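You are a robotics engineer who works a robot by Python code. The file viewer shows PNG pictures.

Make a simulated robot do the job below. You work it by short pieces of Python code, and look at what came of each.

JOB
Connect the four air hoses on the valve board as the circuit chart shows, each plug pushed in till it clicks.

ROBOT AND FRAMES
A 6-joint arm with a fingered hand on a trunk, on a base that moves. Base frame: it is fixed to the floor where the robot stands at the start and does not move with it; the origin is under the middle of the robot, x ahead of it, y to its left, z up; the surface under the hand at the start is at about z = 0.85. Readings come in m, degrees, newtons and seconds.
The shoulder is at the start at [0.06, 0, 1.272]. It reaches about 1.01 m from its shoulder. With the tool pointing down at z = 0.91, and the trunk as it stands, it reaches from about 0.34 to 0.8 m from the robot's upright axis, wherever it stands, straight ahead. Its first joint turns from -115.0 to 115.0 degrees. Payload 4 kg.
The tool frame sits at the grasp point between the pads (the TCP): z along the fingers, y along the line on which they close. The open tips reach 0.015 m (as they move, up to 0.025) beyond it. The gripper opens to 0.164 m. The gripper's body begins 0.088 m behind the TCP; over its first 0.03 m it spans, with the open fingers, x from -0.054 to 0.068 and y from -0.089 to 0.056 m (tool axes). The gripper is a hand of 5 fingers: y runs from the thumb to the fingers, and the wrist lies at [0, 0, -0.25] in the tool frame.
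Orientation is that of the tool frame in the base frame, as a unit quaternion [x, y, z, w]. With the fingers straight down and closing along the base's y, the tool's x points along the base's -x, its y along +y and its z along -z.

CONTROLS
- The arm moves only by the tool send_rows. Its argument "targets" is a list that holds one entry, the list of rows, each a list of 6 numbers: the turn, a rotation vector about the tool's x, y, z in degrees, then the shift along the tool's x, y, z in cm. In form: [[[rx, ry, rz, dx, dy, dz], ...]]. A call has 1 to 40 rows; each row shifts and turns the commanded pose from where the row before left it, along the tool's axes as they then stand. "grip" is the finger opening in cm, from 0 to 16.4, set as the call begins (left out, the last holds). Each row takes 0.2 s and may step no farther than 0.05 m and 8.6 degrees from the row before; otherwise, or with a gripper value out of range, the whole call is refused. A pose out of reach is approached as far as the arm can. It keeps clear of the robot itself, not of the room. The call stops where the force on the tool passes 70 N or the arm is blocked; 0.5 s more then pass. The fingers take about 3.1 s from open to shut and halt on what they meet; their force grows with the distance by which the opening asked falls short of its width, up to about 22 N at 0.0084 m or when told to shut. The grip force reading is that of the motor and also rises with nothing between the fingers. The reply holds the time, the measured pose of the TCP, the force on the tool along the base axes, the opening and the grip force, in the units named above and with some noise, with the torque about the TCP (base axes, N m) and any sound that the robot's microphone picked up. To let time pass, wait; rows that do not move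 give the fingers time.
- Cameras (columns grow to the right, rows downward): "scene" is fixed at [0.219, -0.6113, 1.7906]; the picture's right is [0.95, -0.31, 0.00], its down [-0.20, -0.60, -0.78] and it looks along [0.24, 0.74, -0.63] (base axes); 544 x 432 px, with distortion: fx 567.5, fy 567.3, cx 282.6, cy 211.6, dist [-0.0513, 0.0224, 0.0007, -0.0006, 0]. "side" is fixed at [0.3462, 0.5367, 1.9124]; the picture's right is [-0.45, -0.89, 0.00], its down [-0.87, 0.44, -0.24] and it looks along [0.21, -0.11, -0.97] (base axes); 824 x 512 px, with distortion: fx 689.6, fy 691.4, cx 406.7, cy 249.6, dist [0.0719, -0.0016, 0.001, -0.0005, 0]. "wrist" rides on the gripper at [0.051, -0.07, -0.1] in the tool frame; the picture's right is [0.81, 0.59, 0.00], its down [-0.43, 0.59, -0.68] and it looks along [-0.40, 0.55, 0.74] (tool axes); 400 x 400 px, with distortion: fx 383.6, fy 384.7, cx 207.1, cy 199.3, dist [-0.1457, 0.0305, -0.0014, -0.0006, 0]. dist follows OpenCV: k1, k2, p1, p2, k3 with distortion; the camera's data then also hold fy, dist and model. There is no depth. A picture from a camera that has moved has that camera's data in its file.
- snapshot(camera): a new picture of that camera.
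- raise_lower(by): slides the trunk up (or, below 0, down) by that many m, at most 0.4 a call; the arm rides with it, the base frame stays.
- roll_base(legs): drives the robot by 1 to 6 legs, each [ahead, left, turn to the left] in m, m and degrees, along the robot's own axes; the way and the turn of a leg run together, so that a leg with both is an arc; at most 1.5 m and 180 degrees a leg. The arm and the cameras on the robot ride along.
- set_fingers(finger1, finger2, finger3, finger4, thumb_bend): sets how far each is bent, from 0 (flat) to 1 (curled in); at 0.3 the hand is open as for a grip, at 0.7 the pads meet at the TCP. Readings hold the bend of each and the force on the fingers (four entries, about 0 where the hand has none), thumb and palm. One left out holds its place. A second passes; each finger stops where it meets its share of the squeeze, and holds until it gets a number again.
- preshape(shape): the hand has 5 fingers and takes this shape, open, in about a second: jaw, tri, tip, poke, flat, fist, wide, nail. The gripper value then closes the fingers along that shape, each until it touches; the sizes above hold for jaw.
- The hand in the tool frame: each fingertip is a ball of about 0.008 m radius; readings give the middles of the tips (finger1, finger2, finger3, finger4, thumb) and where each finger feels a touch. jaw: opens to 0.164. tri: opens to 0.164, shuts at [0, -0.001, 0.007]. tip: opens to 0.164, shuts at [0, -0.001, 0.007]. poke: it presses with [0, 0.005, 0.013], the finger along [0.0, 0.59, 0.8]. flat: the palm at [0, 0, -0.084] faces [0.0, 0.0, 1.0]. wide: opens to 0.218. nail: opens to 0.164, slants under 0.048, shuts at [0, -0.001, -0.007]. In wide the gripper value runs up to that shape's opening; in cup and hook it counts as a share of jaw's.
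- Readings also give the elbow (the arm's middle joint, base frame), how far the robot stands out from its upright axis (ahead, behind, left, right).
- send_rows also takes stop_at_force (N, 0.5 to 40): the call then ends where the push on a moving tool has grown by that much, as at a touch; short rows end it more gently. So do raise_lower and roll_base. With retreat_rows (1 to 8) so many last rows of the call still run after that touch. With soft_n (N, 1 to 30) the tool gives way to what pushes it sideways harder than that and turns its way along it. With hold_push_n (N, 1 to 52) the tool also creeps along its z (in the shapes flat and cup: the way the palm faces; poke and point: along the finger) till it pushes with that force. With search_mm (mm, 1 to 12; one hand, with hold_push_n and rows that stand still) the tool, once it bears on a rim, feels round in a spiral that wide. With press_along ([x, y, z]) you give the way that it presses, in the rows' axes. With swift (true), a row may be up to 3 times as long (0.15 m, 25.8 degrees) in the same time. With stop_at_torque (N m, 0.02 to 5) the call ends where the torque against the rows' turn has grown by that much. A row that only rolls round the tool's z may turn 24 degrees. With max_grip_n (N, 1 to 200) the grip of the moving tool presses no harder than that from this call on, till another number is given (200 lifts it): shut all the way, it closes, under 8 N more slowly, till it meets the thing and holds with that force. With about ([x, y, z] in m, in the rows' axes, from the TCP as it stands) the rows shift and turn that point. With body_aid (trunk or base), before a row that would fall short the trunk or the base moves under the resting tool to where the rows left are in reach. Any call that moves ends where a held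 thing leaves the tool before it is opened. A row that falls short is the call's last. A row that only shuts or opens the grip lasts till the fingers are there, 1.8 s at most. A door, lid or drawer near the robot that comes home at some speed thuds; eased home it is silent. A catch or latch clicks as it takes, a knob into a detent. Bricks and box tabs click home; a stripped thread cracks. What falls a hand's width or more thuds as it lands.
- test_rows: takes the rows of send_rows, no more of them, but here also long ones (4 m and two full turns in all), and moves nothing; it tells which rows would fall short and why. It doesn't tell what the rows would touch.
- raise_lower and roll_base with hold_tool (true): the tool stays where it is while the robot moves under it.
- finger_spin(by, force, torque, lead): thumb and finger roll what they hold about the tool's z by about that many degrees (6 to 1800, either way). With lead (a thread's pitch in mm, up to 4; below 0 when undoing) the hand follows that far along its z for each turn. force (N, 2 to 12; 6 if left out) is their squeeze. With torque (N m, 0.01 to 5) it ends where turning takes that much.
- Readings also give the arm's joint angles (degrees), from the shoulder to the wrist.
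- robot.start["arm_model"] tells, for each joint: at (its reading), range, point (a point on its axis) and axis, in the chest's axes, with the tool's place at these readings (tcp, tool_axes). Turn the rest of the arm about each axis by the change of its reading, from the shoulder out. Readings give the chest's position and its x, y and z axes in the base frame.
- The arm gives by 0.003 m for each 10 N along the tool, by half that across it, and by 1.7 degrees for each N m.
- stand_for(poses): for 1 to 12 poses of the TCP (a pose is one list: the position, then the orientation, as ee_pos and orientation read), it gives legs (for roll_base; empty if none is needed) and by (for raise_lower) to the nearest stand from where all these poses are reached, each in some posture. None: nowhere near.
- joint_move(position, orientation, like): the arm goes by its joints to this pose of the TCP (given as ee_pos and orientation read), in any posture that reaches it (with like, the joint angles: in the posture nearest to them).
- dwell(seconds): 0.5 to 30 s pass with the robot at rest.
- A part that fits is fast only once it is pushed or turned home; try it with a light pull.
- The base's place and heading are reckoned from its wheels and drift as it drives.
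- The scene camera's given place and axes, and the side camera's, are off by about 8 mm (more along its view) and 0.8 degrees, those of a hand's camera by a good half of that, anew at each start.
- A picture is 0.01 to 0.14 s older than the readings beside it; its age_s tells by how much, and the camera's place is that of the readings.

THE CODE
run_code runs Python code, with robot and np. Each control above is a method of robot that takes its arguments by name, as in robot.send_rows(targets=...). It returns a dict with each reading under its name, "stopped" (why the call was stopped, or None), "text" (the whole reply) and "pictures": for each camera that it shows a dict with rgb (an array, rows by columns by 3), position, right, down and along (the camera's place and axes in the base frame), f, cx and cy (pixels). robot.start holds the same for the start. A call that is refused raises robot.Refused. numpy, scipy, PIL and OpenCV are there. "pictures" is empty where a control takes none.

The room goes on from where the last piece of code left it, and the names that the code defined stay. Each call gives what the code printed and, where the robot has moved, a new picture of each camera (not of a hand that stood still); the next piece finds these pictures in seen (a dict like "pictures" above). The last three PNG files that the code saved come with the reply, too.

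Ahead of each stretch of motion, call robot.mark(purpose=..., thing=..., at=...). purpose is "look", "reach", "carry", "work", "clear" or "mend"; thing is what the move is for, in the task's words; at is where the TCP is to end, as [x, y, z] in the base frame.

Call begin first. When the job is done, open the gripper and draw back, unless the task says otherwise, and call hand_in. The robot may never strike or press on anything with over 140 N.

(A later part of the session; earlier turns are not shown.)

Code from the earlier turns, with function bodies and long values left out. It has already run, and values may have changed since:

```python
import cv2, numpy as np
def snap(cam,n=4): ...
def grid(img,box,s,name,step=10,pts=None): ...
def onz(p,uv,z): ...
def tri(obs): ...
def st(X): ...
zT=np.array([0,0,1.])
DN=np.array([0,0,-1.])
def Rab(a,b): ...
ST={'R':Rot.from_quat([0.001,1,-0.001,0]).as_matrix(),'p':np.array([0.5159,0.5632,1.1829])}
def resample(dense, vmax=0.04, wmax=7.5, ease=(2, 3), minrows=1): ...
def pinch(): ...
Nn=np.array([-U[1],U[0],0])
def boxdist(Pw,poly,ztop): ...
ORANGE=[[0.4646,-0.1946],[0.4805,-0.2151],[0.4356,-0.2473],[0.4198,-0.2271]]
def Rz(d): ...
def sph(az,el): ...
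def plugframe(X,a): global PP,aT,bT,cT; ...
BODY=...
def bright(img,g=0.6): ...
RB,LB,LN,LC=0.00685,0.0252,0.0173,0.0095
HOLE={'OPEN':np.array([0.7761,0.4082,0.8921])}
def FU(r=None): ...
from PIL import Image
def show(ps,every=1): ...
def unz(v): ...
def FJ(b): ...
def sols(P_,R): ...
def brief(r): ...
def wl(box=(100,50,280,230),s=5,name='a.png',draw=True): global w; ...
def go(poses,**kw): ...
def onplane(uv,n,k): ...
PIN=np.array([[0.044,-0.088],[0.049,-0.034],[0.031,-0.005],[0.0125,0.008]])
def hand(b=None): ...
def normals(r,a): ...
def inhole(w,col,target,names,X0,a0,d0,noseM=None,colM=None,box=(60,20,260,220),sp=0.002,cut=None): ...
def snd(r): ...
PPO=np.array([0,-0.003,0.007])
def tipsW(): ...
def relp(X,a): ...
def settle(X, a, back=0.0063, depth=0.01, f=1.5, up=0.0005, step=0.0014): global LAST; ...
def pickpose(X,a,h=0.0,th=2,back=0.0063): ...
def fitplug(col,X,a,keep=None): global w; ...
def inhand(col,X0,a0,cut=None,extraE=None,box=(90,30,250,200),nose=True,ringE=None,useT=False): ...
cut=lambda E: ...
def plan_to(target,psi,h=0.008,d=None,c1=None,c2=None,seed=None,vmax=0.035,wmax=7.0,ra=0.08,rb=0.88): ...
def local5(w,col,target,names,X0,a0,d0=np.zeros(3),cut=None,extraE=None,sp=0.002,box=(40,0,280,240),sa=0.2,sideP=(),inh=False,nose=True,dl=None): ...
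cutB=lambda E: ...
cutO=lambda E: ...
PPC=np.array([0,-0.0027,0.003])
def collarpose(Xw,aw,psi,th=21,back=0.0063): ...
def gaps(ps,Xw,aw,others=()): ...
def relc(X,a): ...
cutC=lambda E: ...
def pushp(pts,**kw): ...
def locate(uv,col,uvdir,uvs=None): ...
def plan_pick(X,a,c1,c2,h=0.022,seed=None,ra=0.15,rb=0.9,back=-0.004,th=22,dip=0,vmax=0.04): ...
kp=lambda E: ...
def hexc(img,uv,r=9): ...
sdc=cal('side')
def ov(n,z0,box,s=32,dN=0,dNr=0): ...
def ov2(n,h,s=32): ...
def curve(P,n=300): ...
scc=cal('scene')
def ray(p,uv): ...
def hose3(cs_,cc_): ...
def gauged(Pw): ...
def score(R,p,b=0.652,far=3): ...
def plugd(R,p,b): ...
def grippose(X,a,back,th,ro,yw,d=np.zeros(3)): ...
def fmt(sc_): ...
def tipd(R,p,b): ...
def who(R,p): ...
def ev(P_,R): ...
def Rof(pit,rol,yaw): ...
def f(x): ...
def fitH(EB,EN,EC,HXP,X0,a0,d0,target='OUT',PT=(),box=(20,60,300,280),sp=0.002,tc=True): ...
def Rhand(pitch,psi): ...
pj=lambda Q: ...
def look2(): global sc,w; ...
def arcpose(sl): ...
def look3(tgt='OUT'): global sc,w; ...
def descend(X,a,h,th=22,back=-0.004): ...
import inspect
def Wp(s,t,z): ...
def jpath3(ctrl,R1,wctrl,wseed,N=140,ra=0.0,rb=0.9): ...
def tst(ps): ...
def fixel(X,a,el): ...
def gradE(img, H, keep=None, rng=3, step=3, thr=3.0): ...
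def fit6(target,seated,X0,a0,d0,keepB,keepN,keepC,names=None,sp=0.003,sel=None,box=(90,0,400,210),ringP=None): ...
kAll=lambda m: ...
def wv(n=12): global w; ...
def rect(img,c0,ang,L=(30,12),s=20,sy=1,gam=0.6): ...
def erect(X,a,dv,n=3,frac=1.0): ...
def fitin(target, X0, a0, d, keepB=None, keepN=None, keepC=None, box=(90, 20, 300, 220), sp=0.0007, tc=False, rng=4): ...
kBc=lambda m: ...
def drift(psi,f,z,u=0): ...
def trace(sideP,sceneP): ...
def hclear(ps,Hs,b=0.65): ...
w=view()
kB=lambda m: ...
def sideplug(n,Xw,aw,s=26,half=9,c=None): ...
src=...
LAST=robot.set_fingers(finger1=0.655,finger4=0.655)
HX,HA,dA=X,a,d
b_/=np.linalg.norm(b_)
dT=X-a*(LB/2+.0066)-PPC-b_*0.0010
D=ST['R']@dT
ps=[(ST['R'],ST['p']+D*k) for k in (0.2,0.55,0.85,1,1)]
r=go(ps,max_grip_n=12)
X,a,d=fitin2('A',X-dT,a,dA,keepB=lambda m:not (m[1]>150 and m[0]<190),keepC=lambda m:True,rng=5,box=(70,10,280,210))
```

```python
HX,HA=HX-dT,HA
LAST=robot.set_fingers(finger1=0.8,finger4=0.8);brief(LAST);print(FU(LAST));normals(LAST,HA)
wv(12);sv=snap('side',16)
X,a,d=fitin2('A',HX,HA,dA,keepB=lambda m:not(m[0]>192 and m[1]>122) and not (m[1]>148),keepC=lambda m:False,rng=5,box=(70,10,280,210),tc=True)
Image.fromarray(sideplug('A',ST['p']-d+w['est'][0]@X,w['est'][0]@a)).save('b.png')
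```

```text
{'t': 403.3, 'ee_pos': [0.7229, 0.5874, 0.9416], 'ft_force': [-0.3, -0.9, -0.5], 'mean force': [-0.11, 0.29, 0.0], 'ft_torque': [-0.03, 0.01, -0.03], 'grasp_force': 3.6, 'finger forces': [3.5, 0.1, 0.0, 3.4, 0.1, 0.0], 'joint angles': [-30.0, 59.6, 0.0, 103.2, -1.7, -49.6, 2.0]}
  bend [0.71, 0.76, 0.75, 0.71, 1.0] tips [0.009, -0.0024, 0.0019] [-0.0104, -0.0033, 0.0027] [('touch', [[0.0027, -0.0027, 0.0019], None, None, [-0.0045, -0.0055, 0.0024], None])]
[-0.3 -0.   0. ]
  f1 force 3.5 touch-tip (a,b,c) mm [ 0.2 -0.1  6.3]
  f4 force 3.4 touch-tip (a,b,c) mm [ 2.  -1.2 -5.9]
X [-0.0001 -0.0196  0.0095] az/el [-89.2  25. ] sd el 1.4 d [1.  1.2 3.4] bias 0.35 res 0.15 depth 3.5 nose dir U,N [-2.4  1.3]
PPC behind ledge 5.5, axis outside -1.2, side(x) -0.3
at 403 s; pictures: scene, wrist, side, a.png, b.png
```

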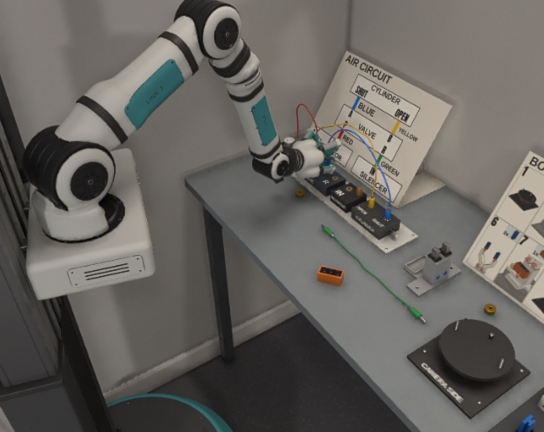

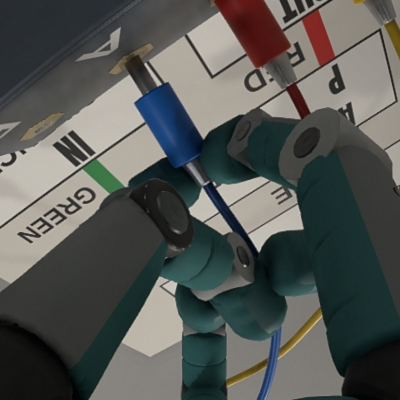

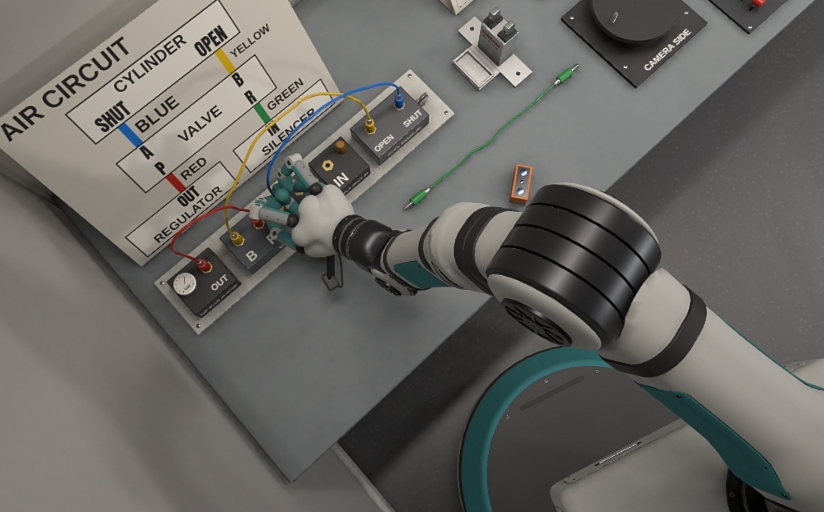

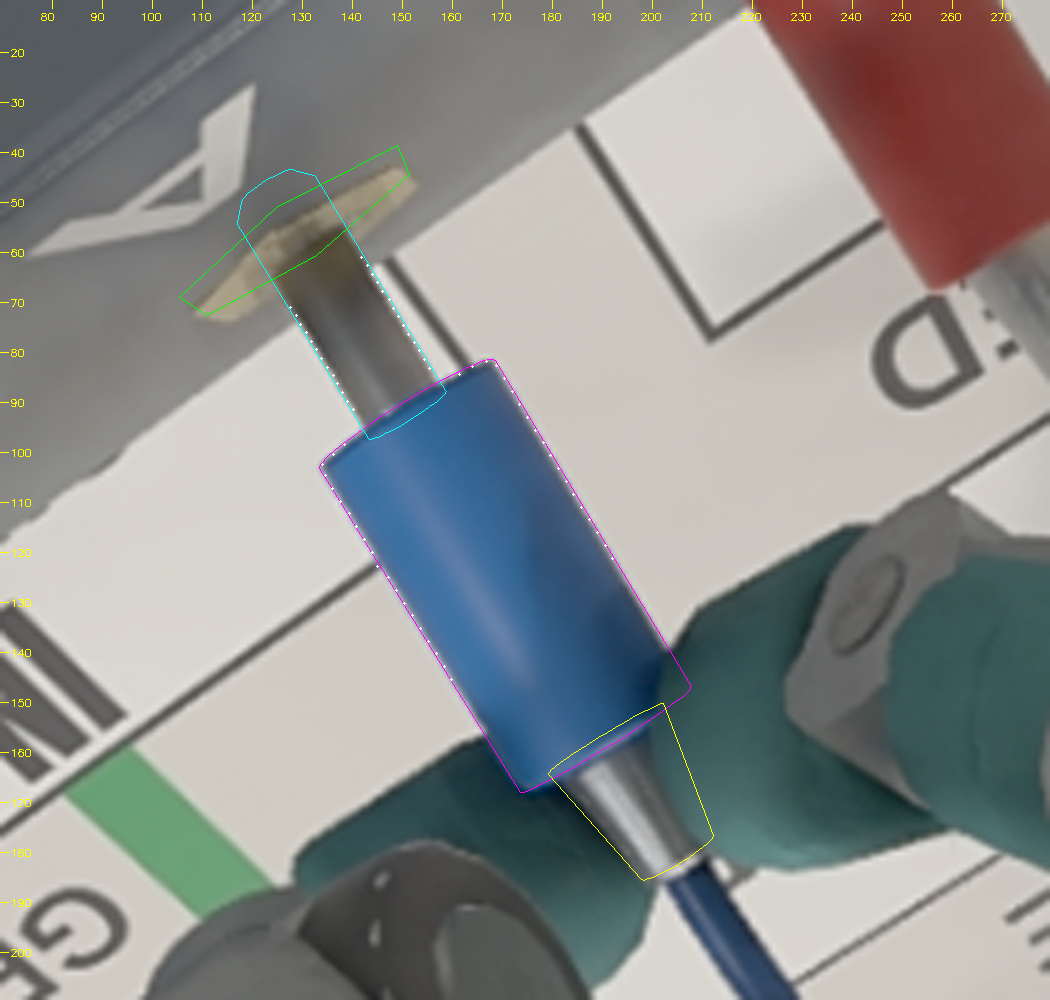

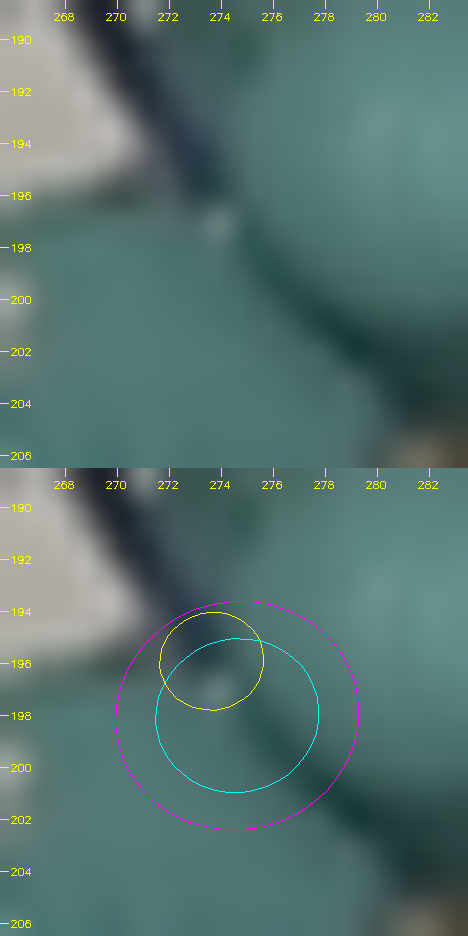

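```python
HX,HA=X,a
robot.mark(purpose='work',thing='blue hose plug into valve A',at=[float(v) for v in ST['p']+[0,0,-0.032]])
r=pushp([(-0.8,0.1,-1.5),(-1.4,0,-4),(-1.5,-0.4,-7.5)]+[tuple(np.array([-1.5,-0.4,-7.5])+drift(15,-0.5*k,-3.3*k)) for k in (1,2,3)])
F=FU(r)
if not r['stopped'] and abs(F[0])<1.6 and abs(F[1])<1.6 and not any('snap' in x for x in snd(r)):
    r=pushp([drift(15,-0.55*k,-3.5*k) for k in (1,2,3,4)],stop_at_force=12)
wl(box=(90,30,290,230),s=5,draw=False)
```

```text
{'t': 405.0, 'ee_pos': [0.7213, 0.5875, 0.9281], 'ft_force': [-0.3, 0.6, 7.9], 'mean force': [0.73, 1.24, 7.95], 'ft_torque': [0.02, -0.01, -0.01], 'grasp_force': 6.0, 'finger forces': [6.0, 0.2, 0.0, 5.5, 0.1, 0.1], 'joint angles': [-30.1, 61.8, 0.0, 102.0, -1.6, -51.0, 1.9]}
  bend [0.72, 0.76, 0.75, 0.72, 1.0] tips [0.0099, 0.0012, 0.0008] [-0.0091, 0.0025, 0.0012] [('touch', [[0.0042, 0.0006, 0.0026], None, None, [-0.0035, 0.0003, 0.0024], None])]
read-cmd mm [0.3 0.6 1.9] deg [-0.   -0.12 -0.04]
F (U,N,z) [-1.  1.  8.] []
  f1 force 6.0 touch-tip (a,b,c) mm [1.2 1.4 5.7]
  f4 force 5.5 touch-tip (a,b,c) mm [ 2.6  0.1 -5.6]
{'t': 406.4, 'ee_pos': [0.7212, 0.5877, 0.9169], 'ft_force': [1.2, -0.2, 12.4], 'mean force': [0.72, 1.02, 11.97], 'ft_torque': [-0.01, -0.04, 0.0], 'grasp_force': 7.0, 'finger forces': [7.1, 0.1, 0.0, 7.4, 0.0, 0.0], 'joint angles': [-30.2, 63.5, 0.0, 101.0, -1.4, -51.9, 1.8]}
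  bend [0.72, 0.76, 0.75, 0.72, 1.0] tips [0.0101, 0.0065, 0.0002] [-0.01, 0.0056, -0.0001] [('touch', [[0.0053, 0.0034, 0.0019], None, None, [-0.0055, 0.0035, 0.002], None]), ('heard', 'snap')]
read-cmd mm [2.1 1.9 4.7] deg [-0.07 -0.37 -0.12]
F (U,N,z) [-0.8  1.  12. ] ['heard: snap']
  f1 force 7.1 touch-tip (a,b,c) mm [3.5 0.3 4.8]
  f4 force 7.4 touch-tip (a,b,c) mm [ 2.8  1.  -4.5]
at 406 s; pictures: scene, wrist, side, a.png
```

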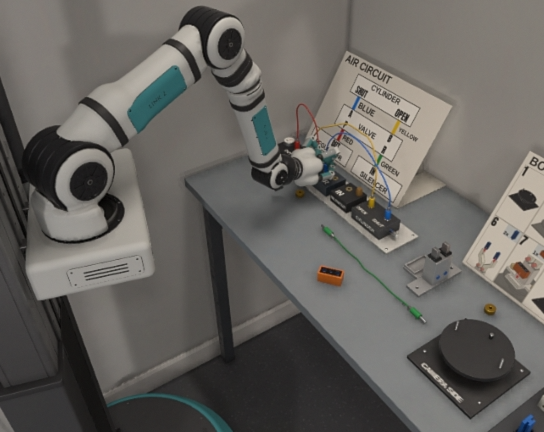

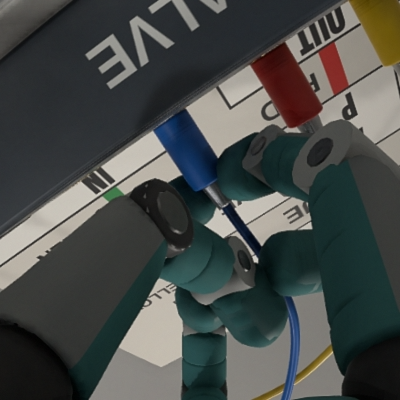

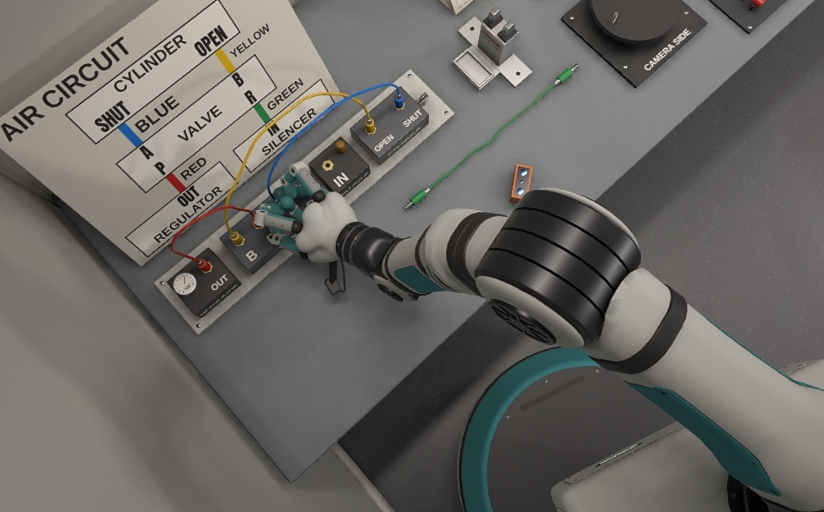

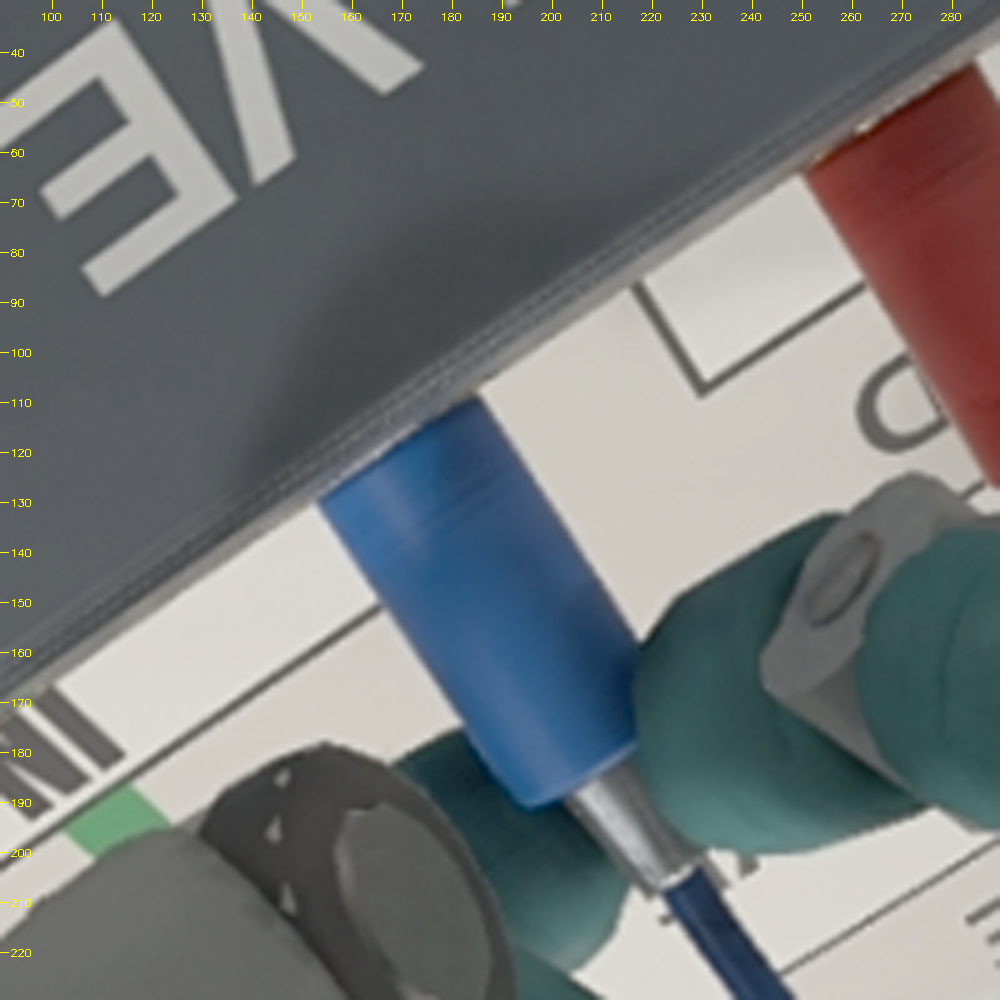

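```python
r=pushp([drift(15,1.3,6),drift(15,2.6,12),drift(15,3.5,17),drift(15,4.0,20.5)])
wl(box=(90,30,290,230),s=5,draw=False,name='b.png')
robot.mark(purpose='clear',thing='blue hose plug in valve A',at=[float(v) for v in ST['p']])
LAST=robot.set_fingers(finger1=0.645,finger4=0.645);brief(LAST)
sv=snap('side',12);sc=snap('scene',12)
XgL,agL=locate((418,198),'green',np.array([-14,12.]));XgR,agR=locate((566,74),'green',np.array([12,-9.]))
Image.fromarray(grid(bright(sv['rgb'],0.8),(240,0,640,260),3,None,20)).save('a.png')
Image.fromarray(grid(bright(sc['rgb'],0.8),(270,90,470,340),4,None,20)).save('c.png')
```

```text
{'t': 407.9, 'ee_pos': [0.7231, 0.5898, 0.9307], 'ft_force': [1.4, -0.5, -0.2], 'mean force': [0.35, -0.75, 0.04], 'ft_torque': [-0.01, -0.04, -0.03], 'grasp_force': 2.8, 'finger forces': [2.5, 0.1, 0.1, 3.0, 0.0, 0.1], 'joint angles': [-30.3, 61.2, 0.0, 102.2, -1.3, -50.2, 1.8]}
  bend [0.71, 0.76, 0.75, 0.7, 1.0] tips [0.0092, -0.0036, 0.0031] [-0.0103, -0.004, 0.0025] [('touch', [[0.0023, -0.0051, 0.003], None, None, [-0.0043, -0.0049, 0.0024], None])]
read-cmd mm [ 0.6  1.9 -2. ] deg [-0.23  0.2  -0.11]
F (U,N,z) [0.8 0.1 0. ] []
  f1 force 2.5 touch-tip (a,b,c) mm [ 1.2 -0.7  6.9]
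  f4 force 3.0 touch-tip (a,b,c) mm [ 0.8 -0.5 -6. ]
{'t': 409.2, 'ee_pos': [0.7228, 0.5899, 0.9306], 'ft_force': [0.1, -0.8, 0.0], 'mean force': [0.1, 0.07, -0.18], 'ft_torque': [-0.01, 0.02, 0.01], 'grasp_force': 0.0, 'finger forces': [0.0, 0.0, 0.0, 0.0, 0.1, 0.0], 'joint angles': [-30.3, 61.2, 0.0, 102.2, -1.3, -50.2, 1.8]}
  bend [0.64, 0.76, 0.75, 0.64, 1.0] tips [0.0197, -0.0059, 0.0057] [-0.0193, -0.0054, 0.0063] []
[418.2 196.7] [ 8.9 16.5] s,t [ 0.3174 -0.1255] dir U,N [-1.    0.03]
[565.1  74.5] [ 8.5 15.9] s,t [ 0.6383 -0.1343] dir U,N [ 1.   -0.02]
at 409 s; pictures: scene, wrist, side, b.png, a.png, c.png
```

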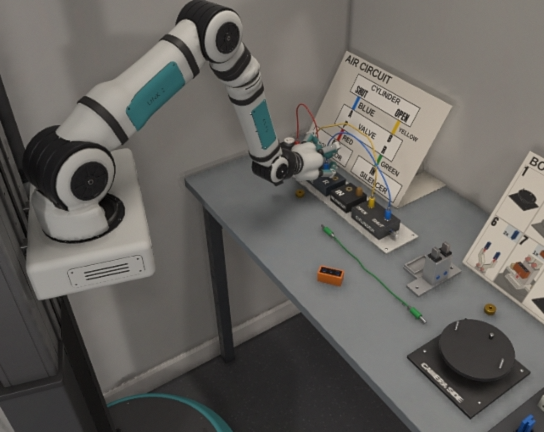

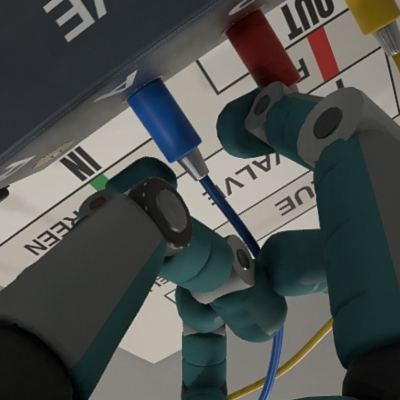

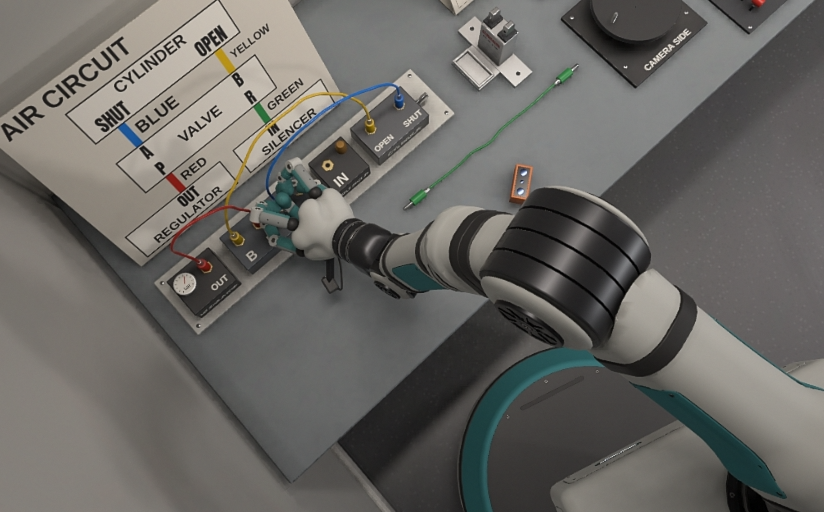

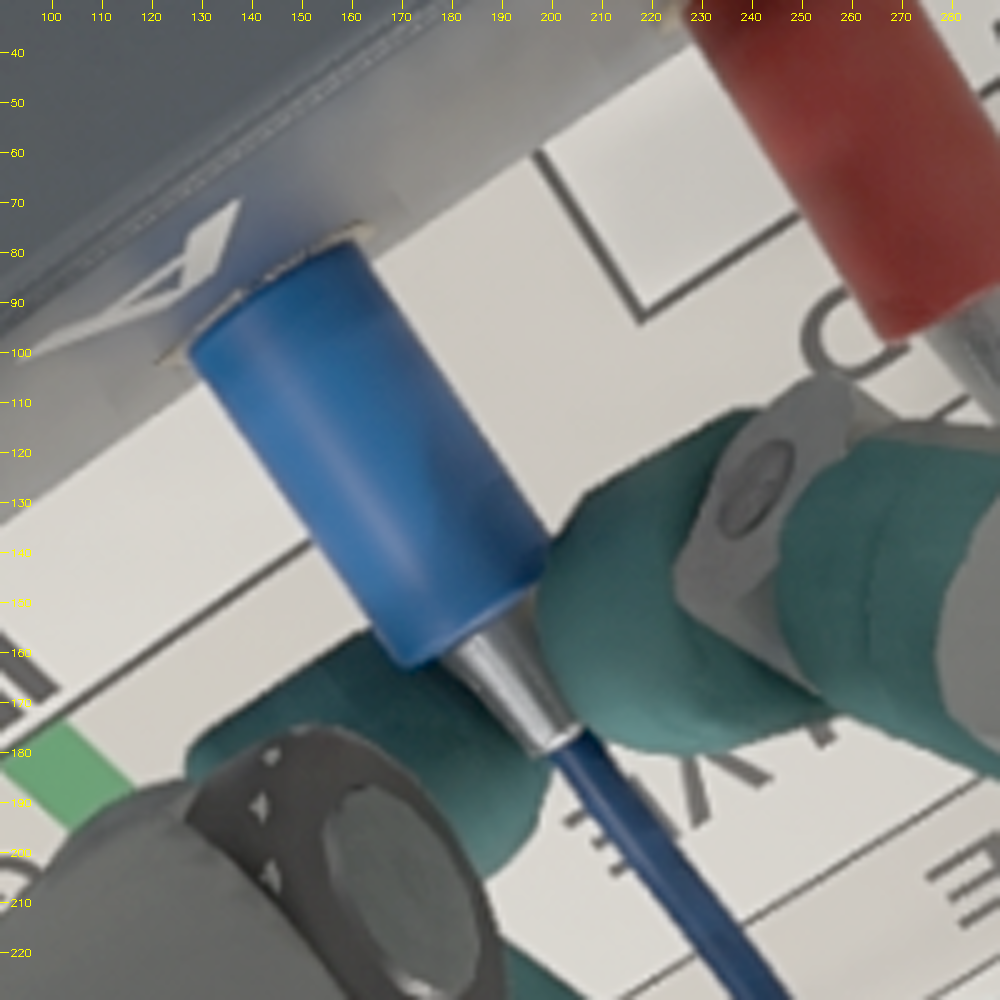

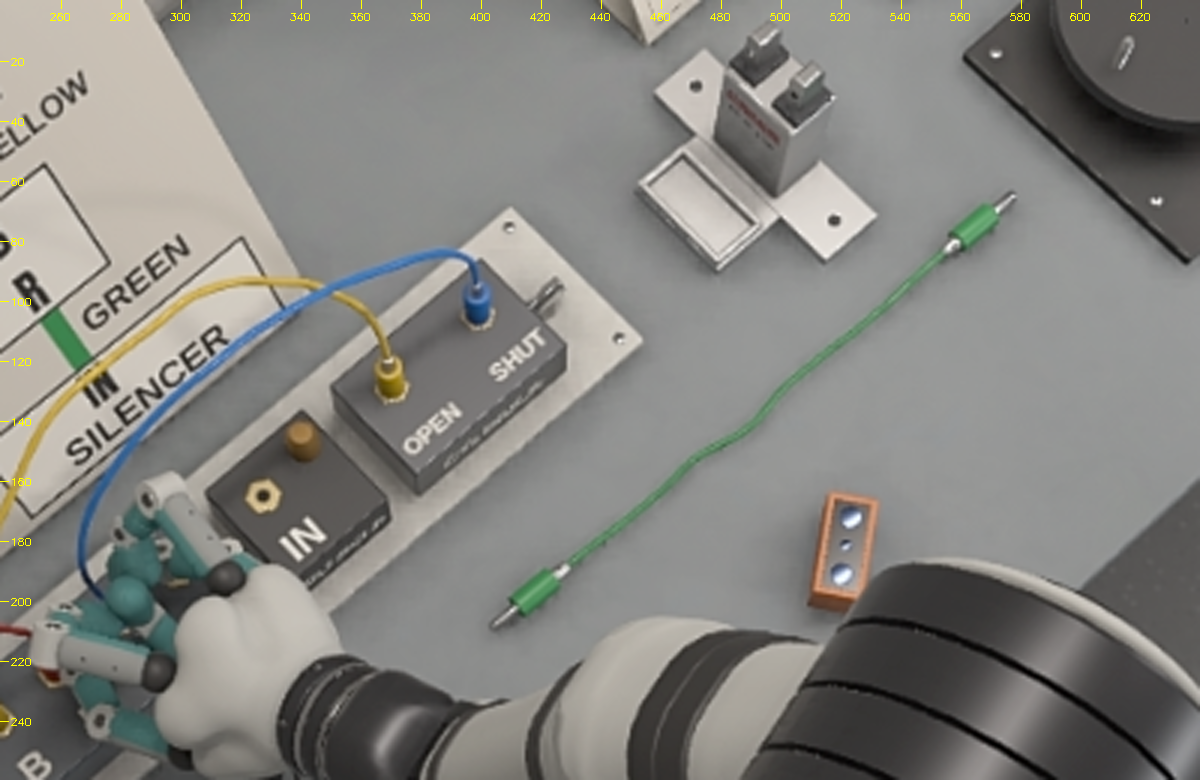

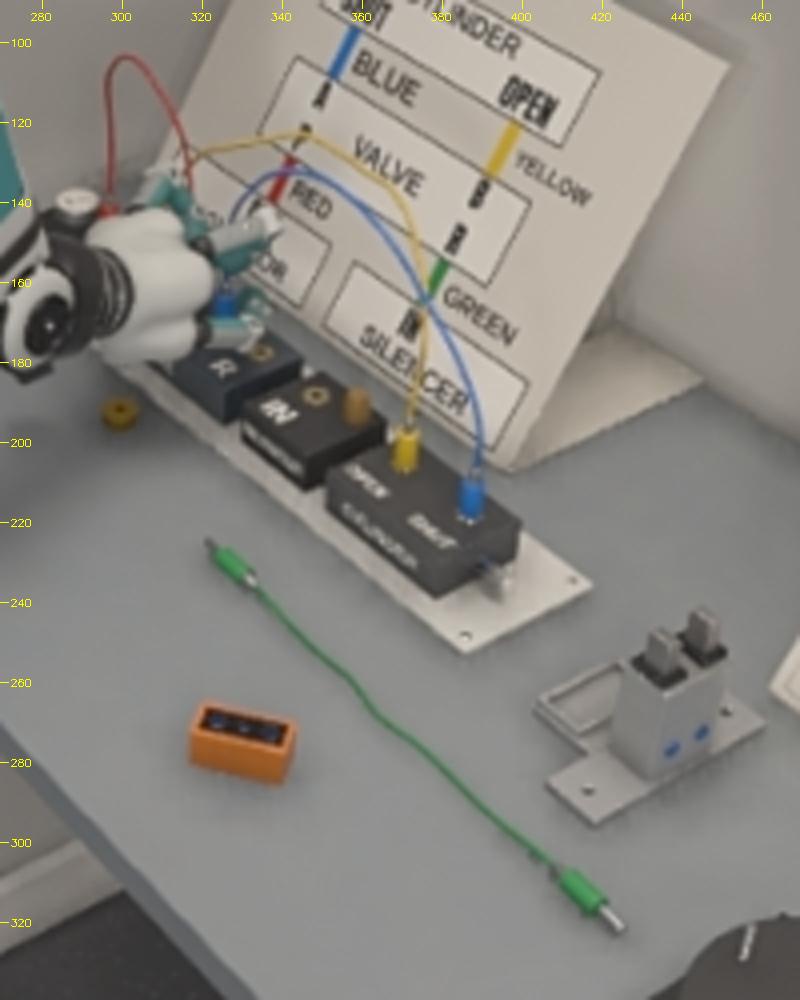

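```python
KN=tri([(sdc,np.array([340.5,144.5])),(scc,np.array([358.5,188.5]))]);KN=np.array(KN[0] if isinstance(KN,tuple) else KN);print(st(KN),KN[2])
def cylgap(H,c,r,top): 
    rr=np.linalg.norm((H-c)[:,:2],axis=1);return round(float(np.min(np.hypot(np.maximum(rr-r,0),np.maximum(H[:,2]-top,0)))-0.0095)*1e3,1)
for tgt,oth in (('R',['A','IN']),('IN',['R','OPEN'])):
    for psi in (0,8,15,20):
        o=[]
        for b,hh,pp in ((0.65,0.033,np.array([0,-0.003,0.0065])),(0.65,0.031,PPC),(0.72,0.025,PPC)):
            plugframe(pp,sph(np.radians(-90),np.radians(22)));R_=Rab(DN,Rz(psi)@Nn);p_=HOLE[tgt]+[0,0,hh]-R_@pp;H=np.concatenate(list(hand(b).values()))@R_.T+p_
            o.append([cylgap(H,HOLE[n],RB,0.892+0.026) for n in oth]+[cylgap(H,HOLE[n],0.003,0.892+0.10) for n in oth]+[cylgap(H,KN,0.0075,KN[2]+0.001)])
        print(tgt,psi,oth,np.min(o,0))
CB=onz(sdc,np.array([[350,128],[378,157],[428,114],[400,86.]]),0.892);print(st(CB))
print(st(onz(sdc,np.array([[454,113],[410,69],[350,203.]]),0.854)),st(np.c_[ORANGE[:,:2],np.zeros(len(ORANGE))]))
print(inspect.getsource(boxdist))
```

```text
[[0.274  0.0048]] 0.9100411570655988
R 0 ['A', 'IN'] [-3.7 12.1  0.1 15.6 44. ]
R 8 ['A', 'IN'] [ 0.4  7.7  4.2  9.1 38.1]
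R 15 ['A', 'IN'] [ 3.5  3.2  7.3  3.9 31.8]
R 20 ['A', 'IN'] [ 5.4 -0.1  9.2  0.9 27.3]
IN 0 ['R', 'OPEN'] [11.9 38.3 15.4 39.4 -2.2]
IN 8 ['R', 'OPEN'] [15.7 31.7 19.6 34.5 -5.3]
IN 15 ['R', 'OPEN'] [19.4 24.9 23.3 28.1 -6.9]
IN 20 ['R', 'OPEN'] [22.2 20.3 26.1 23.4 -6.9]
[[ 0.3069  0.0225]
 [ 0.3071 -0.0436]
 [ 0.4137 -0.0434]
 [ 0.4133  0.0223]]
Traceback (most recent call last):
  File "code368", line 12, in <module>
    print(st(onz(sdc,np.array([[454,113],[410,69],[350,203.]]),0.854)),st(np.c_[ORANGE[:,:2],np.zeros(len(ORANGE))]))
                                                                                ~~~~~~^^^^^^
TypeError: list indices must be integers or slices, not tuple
at 409 s; pictures: none, as the robot has not moved
```

```python
Image.fromarray(np.hstack([grid(bright(sv['rgb'],0.7),(315,130,360,175),14,None,5),grid(bright(sc['rgb'],0.7),(335,170,380,215),14,None,5)])).save('a.png')
print(FJ(0.65).round(4),PIN.round(4))
for tgt,oth in (('IN',['R']),):
  for th in (22,30):
    for psi in (-20,-15,-10,-5,0):
        o=[]
        for b,hh,pp in ((0.67,0.032,np.array([0,-0.002,0.0065])),(0.65,0.032,np.array([0,-0.003,0.0065])),(0.645,0.031,PPC),(0.72,0.022,PPC)):
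            plugframe(pp,sph(np.radians(-90),np.radians(th)));R_=Rab(DN,Rz(psi)@Nn);p_=HOLE[tgt]+[0,0,hh]-R_@pp;H=np.concatenate(list(hand(b).values()))@R_.T+p_
            o.append([cylgap(H,HOLE[n],RB,0.892+0.026) for n in oth]+[cylgap(H,KN,0.0075,0.914)])
        print(tgt,th,psi,'R',[x[0] for x in o],'knob',[x[1] for x in o],sols(HOLE[tgt]+[0,0,0.03],R_))
print(ORANGE)
```

```text
[[ 0.044  -0.088 ]
 [ 0.0521 -0.0346]
 [ 0.0349 -0.0055]
 [ 0.0172  0.0069]] [[ 0.044  -0.088 ]
 [ 0.049  -0.034 ]
 [ 0.031  -0.005 ]
 [ 0.0125  0.008 ]]
IN 22 -20 R [4.5, 2.1, -0.7, 1.1] knob [8.0, 6.4, 2.2, 3.6] [[-35, 64, 98, 45, -54, -14], [-35, 64, 98, -135, 54, 166]]
IN 22 -15 R [7.8, 5.2, 2.5, 4.9] knob [6.9, 5.3, 1.1, 2.3] [[-33, 63, 100, 36, -54, -10], [-33, 63, 100, -144, 54, 170]]
IN 22 -10 R [11.0, 8.3, 5.7, 8.5] knob [5.6, 4.1, -0.2, 0.8] [[-30, 63, 102, 28, -54, -8], [-30, 63, 102, -152, 54, 172]]
IN 22 -5 R [13.9, 11.1, 8.7, 11.7] knob [4.1, 2.7, -1.6, -0.9] [[-28, 62, 103, 19, -54, -5]]
IN 22 0 R [16.6, 13.7, 11.4, 14.5] knob [2.6, 1.2, -3.1, -2.8] [[-26, 62, 104, 11, -55, -3]]
IN 30 -20 R [6.5, 4.2, 1.2, 0.9] knob [8.4, 6.7, 2.5, 3.9] [[-33, 60, 98, 48, -44, -18], [-33, 60, 98, -132, 44, 162]]
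IN 30 -15 R [9.2, 6.6, 3.8, 4.8] knob [7.3, 5.7, 1.5, 2.6] [[-32, 60, 101, 39, -44, -14], [-32, 60, 101, -141, 44, 165]]
IN 30 -10 R [12.0, 9.2, 6.5, 8.4] knob [6.2, 4.5, 0.3, 1.2] [[-30, 59, 102, 30, -43, -11], [-30, 59, 102, -150, 43, 169]]
IN 30 -5 R [14.6, 11.8, 9.2, 11.7] knob [4.8, 3.3, -1.0, -0.5] [[-28, 59, 104, 21, -43, -7], [-28, 59, 104, -159, 43, 173]]
IN 30 0 R [17.1, 14.2, 11.8, 14.6] knob [3.4, 2.0, -2.4, -2.5] [[-25, 58, 104, 12, -43, -4]]
[[0.4646, -0.1946], [0.4805, -0.2151], [0.4356, -0.2473], [0.4198, -0.2271]]
at 409 s; pictures: a.png
```

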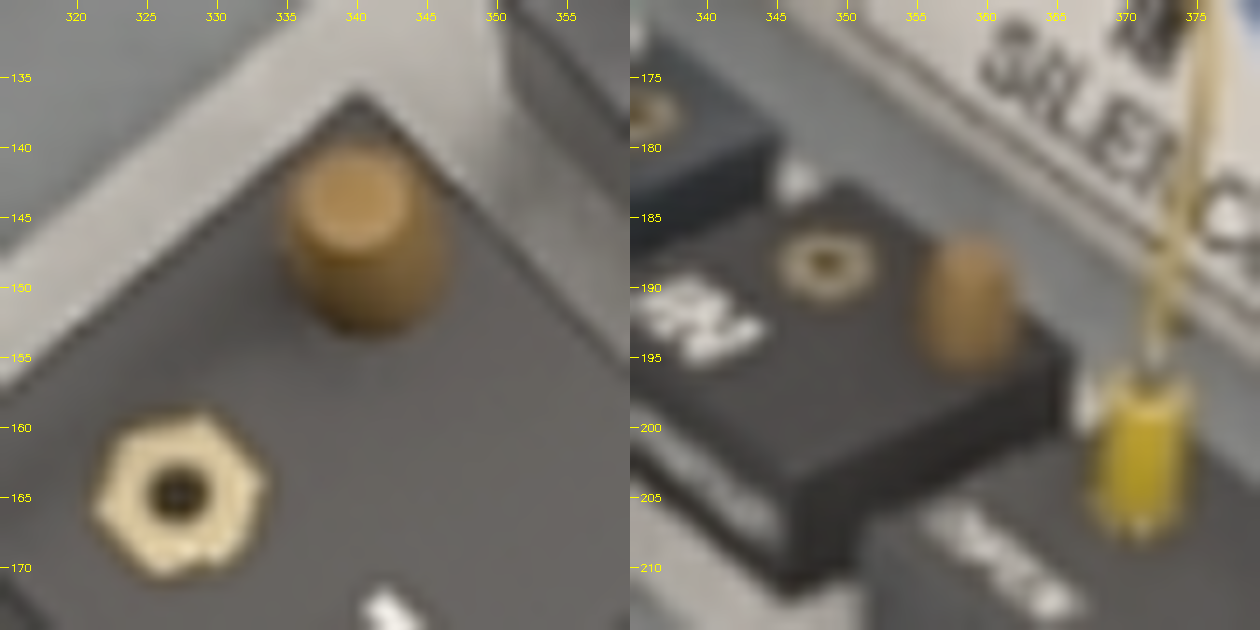

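```python
COL='green';plugframe(PPO,sph(np.radians(-90),np.radians(22)));p=pinch()
Xp,ap=XgL.copy(),agL.copy();P1,R1=pickpose(Xp.copy(),ap,0.022,th=22,back=-0.004);so=sols(P1,R1);print(so)
fw=Rz(15)@Nn
dense=jpath3([p-0.085*fw+[0,0,0.008],Wp(.20,-.17,0.99),P1+[0,0,0.10],P1],R1,[(0,-42,8),(8,15,45)],[q for q in so if q[4]>0][0][3:],ra=0.10,rb=0.88)
ps=resample(dense,vmax=0.035,wmax=7);show(ps);tst(ps)
gaps(ps[:4],HOLE['A']+dA+[0,0,LB/2],DN,['P'])
H=np.concatenate(list(hand(0.65).values())+[BODY]);print('max t',[round(float(st(p_+H@R_.T)[:,1].max()),3) for R_,p_ in ps])
```

```text
[[-5, 57, 90, -147, -42, -126], [-5, 57, 90, 33, 42, 54]]
q0 [-30.  62. 102.  -2. -50.   2.] q1 [-5. 57. 89. 33. 42. 54.] turn 132.0 direct 128.0
0 [ 0.144 -0.007] 0.929 a [-0.01 -0.04 -1.  ] z [-0.24  0.88 -0.41] 0.038 [-30.  60. 104.  -2. -50.   2.]
1 [ 0.151 -0.029] 0.933 a [-0.01 -0.07 -1.  ] z [-0.23  0.87 -0.44] 0.046 [-30.  57. 109.  -2. -50.   2.]
2 [ 0.163 -0.058] 0.941 a [-0.04 -0.17 -0.98] z [-0.21  0.83 -0.52] 0.067 [-30.  52. 115.  -1. -45.   5.]
3 [ 0.174 -0.077] 0.947 a [-0.09 -0.26 -0.96] z [-0.18  0.79 -0.59] 0.086 [-29.  48. 118.   0. -40.   9.]
4 [ 0.185 -0.091] 0.952 a [-0.15 -0.34 -0.93] z [-0.15  0.74 -0.65] 0.091 [-29.  44. 120.   2. -34.  13.]
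5 [ 0.195 -0.102] 0.956 a [-0.22 -0.4  -0.89] z [-0.13  0.7  -0.7 ] 0.095 [-28.  41. 121.   3. -27.  17.]
6 [ 0.206 -0.11 ] 0.96 a [-0.29 -0.45 -0.84] z [-0.1   0.65 -0.75] 0.098 [-28.  39. 121.   4. -22.  21.]
7 [ 0.216 -0.117] 0.962 a [-0.37 -0.48 -0.79] z [-0.08  0.6  -0.8 ] 0.099 [-27.  37. 121.   6. -16.  24.]
8 [ 0.226 -0.122] 0.963 a [-0.44 -0.5  -0.74] z [-0.07  0.55 -0.83] 0.101 [-26.  36. 120.   7. -10.  28.]
9 [ 0.236 -0.126] 0.963 a [-0.52 -0.51 -0.69] z [-0.06  0.49 -0.87] 0.101 [-25.  36. 119.   9.  -5.  31.]
10 [ 0.245 -0.129] 0.963 a [-0.6  -0.5  -0.63] z [-0.06  0.44 -0.9 ] 0.101 [-23.  36. 117.  11.   1.  34.]
11 [ 0.254 -0.131] 0.962 a [-0.67 -0.48 -0.57] z [-0.06  0.38 -0.92] 0.1 [-22.  36. 115.  13.   6.  37.]
12 [ 0.263 -0.132] 0.96 a [-0.73 -0.46 -0.5 ] z [-0.07  0.33 -0.94] 0.099 [-20.  37. 113.  14.  11.  39.]
13 [ 0.272 -0.133] 0.958 a [-0.8  -0.42 -0.44] z [-0.09  0.28 -0.96] 0.096 [-19.  38. 111.  16.  16.  42.]
14 [ 0.28  -0.133] 0.954 a [-0.85 -0.37 -0.37] z [-0.11  0.23 -0.97] 0.094 [-17.  39. 109.  19.  20.  44.]
15 [ 0.288 -0.132] 0.95 a [-0.9  -0.31 -0.3 ] z [-0.15  0.18 -0.97] 0.09 [-15.  41. 106.  21.  25.  47.]
16 [ 0.296 -0.132] 0.945 a [-0.94 -0.24 -0.24] z [-0.19  0.13 -0.97] 0.086 [-13.  43. 103.  23.  29.  49.]
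17 [ 0.303 -0.131] 0.939 a [-0.97 -0.17 -0.17] z [-0.24  0.1  -0.97] 0.08 [-11.  45. 100.  26.  33.  51.]
18 [ 0.309 -0.13 ] 0.932 a [-0.99 -0.09 -0.1 ] z [-0.29  0.06 -0.96] 0.074 [-9. 47. 98. 29. 37. 52.]
19 [ 0.315 -0.129] 0.923 a [-1.   -0.01 -0.03] z [-0.35  0.04 -0.94] 0.066 [-7. 50. 95. 32. 41. 54.]
20 [ 0.322 -0.127] 0.906 a [-1.    0.02 -0.  ] z [-0.37  0.03 -0.93] 0.049 [-6. 53. 92. 33. 42. 54.]
21 [ 0.326 -0.126] 0.889 a [-1.    0.03 -0.  ] z [-0.37  0.02 -0.93] 0.032 [-5. 56. 90. 33. 42. 54.]
22 [ 0.326 -0.126] 0.88 a [-1.    0.03  0.  ] z [-0.37  0.01 -0.93] 0.024 [-5. 57. 89. 33. 42. 54.]
['every row is in reach']
[np.float64(9.7), np.float64(9.0), ('P', 13.5)]
[np.float64(26.1), np.float64(26.5), ('P', 32.9)]
[np.float64(54.4), np.float64(57.8), ('P', 63.1)]
[np.float64(75.0), np.float64(81.9), ('P', 85.5)]
max t [-0.004, -0.026, -0.056, -0.074, -0.086, -0.093, -0.092, -0.091, -0.089, -0.087, -0.085, -0.082, -0.081, -0.079, -0.079, -0.079, -0.079, -0.081, -0.081, -0.071, -0.065, -0.063, -0.062]
at 409 s; pictures: scene, wrist, side
```

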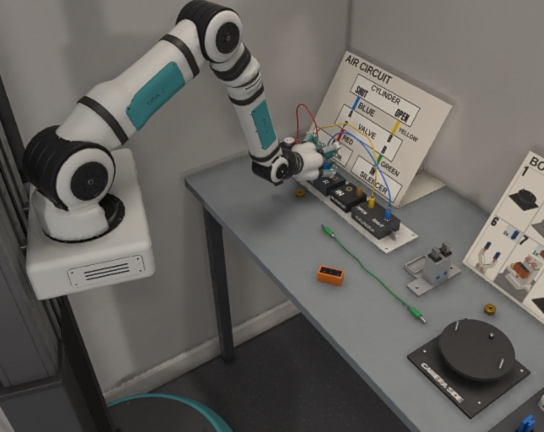

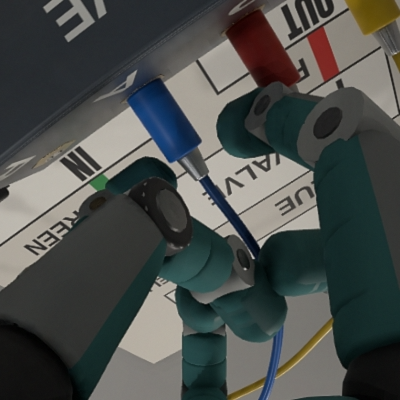

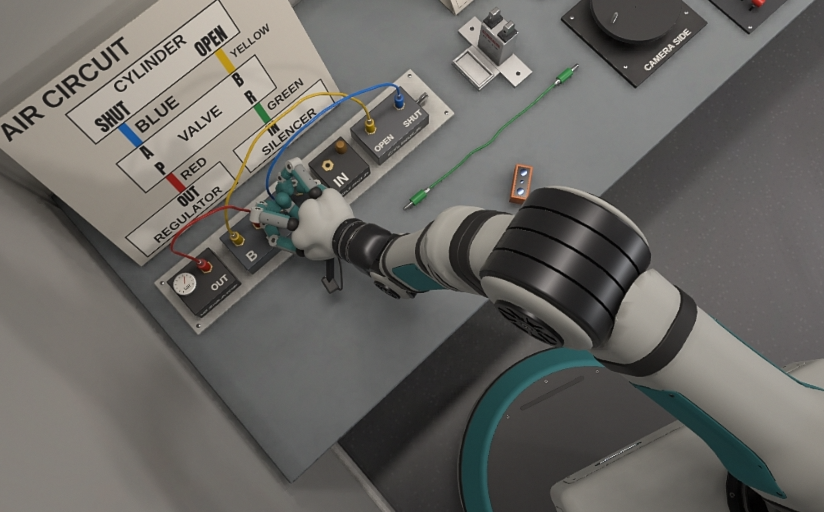

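```python
robot.mark(purpose='reach',thing='green hose plug',at=[float(v) for v in ps[-1][1]])
r=go(ps,max_grip_n=10.5);print(r['stopped'],snd(r))
Xp,ap=fitplug('green',Xp,ap)
```

```text
{'t': 414.3, 'ee_pos': [0.6551, 0.3716, 0.8847], 'ft_force': [0.5, -0.5, 0.2], 'ft_torque': [0.01, 0.0, 0.02], 'grasp_force': 0.2, 'finger forces': [0.0, 0.0, 0.0, 0.0, 0.1, 0.0], 'joint angles': [-5.6, 56.4, 0.0, 90.2, 33.2, 42.1, 53.9]}
  bend [0.64, 0.76, 0.75, 0.64, 1.0] tips [0.0197, -0.0059, 0.0057] [-0.0193, -0.0054, 0.0063] []
read-cmd mm [-0.6  0.1 -0.7] deg [-0.25 -0.13  0.25]
None []
fit [0.6517 0.3829 0.857 ] head 105.2 res 0.38 133
fit [0.6512 0.3826 0.8553] head 104.9 res 0.31 133
fit [0.652  0.383  0.8578] head 105.3 res 0.45 133
f1 behind ledge -8.0 side -20.3 z 32.3
f4 behind ledge -8.1 side 18.7 z 31.5
PP behind ledge -6.0 side -0.6 z 30.0
plug z 0.8578
at 414 s; pictures: scene, wrist, side, a.png
```

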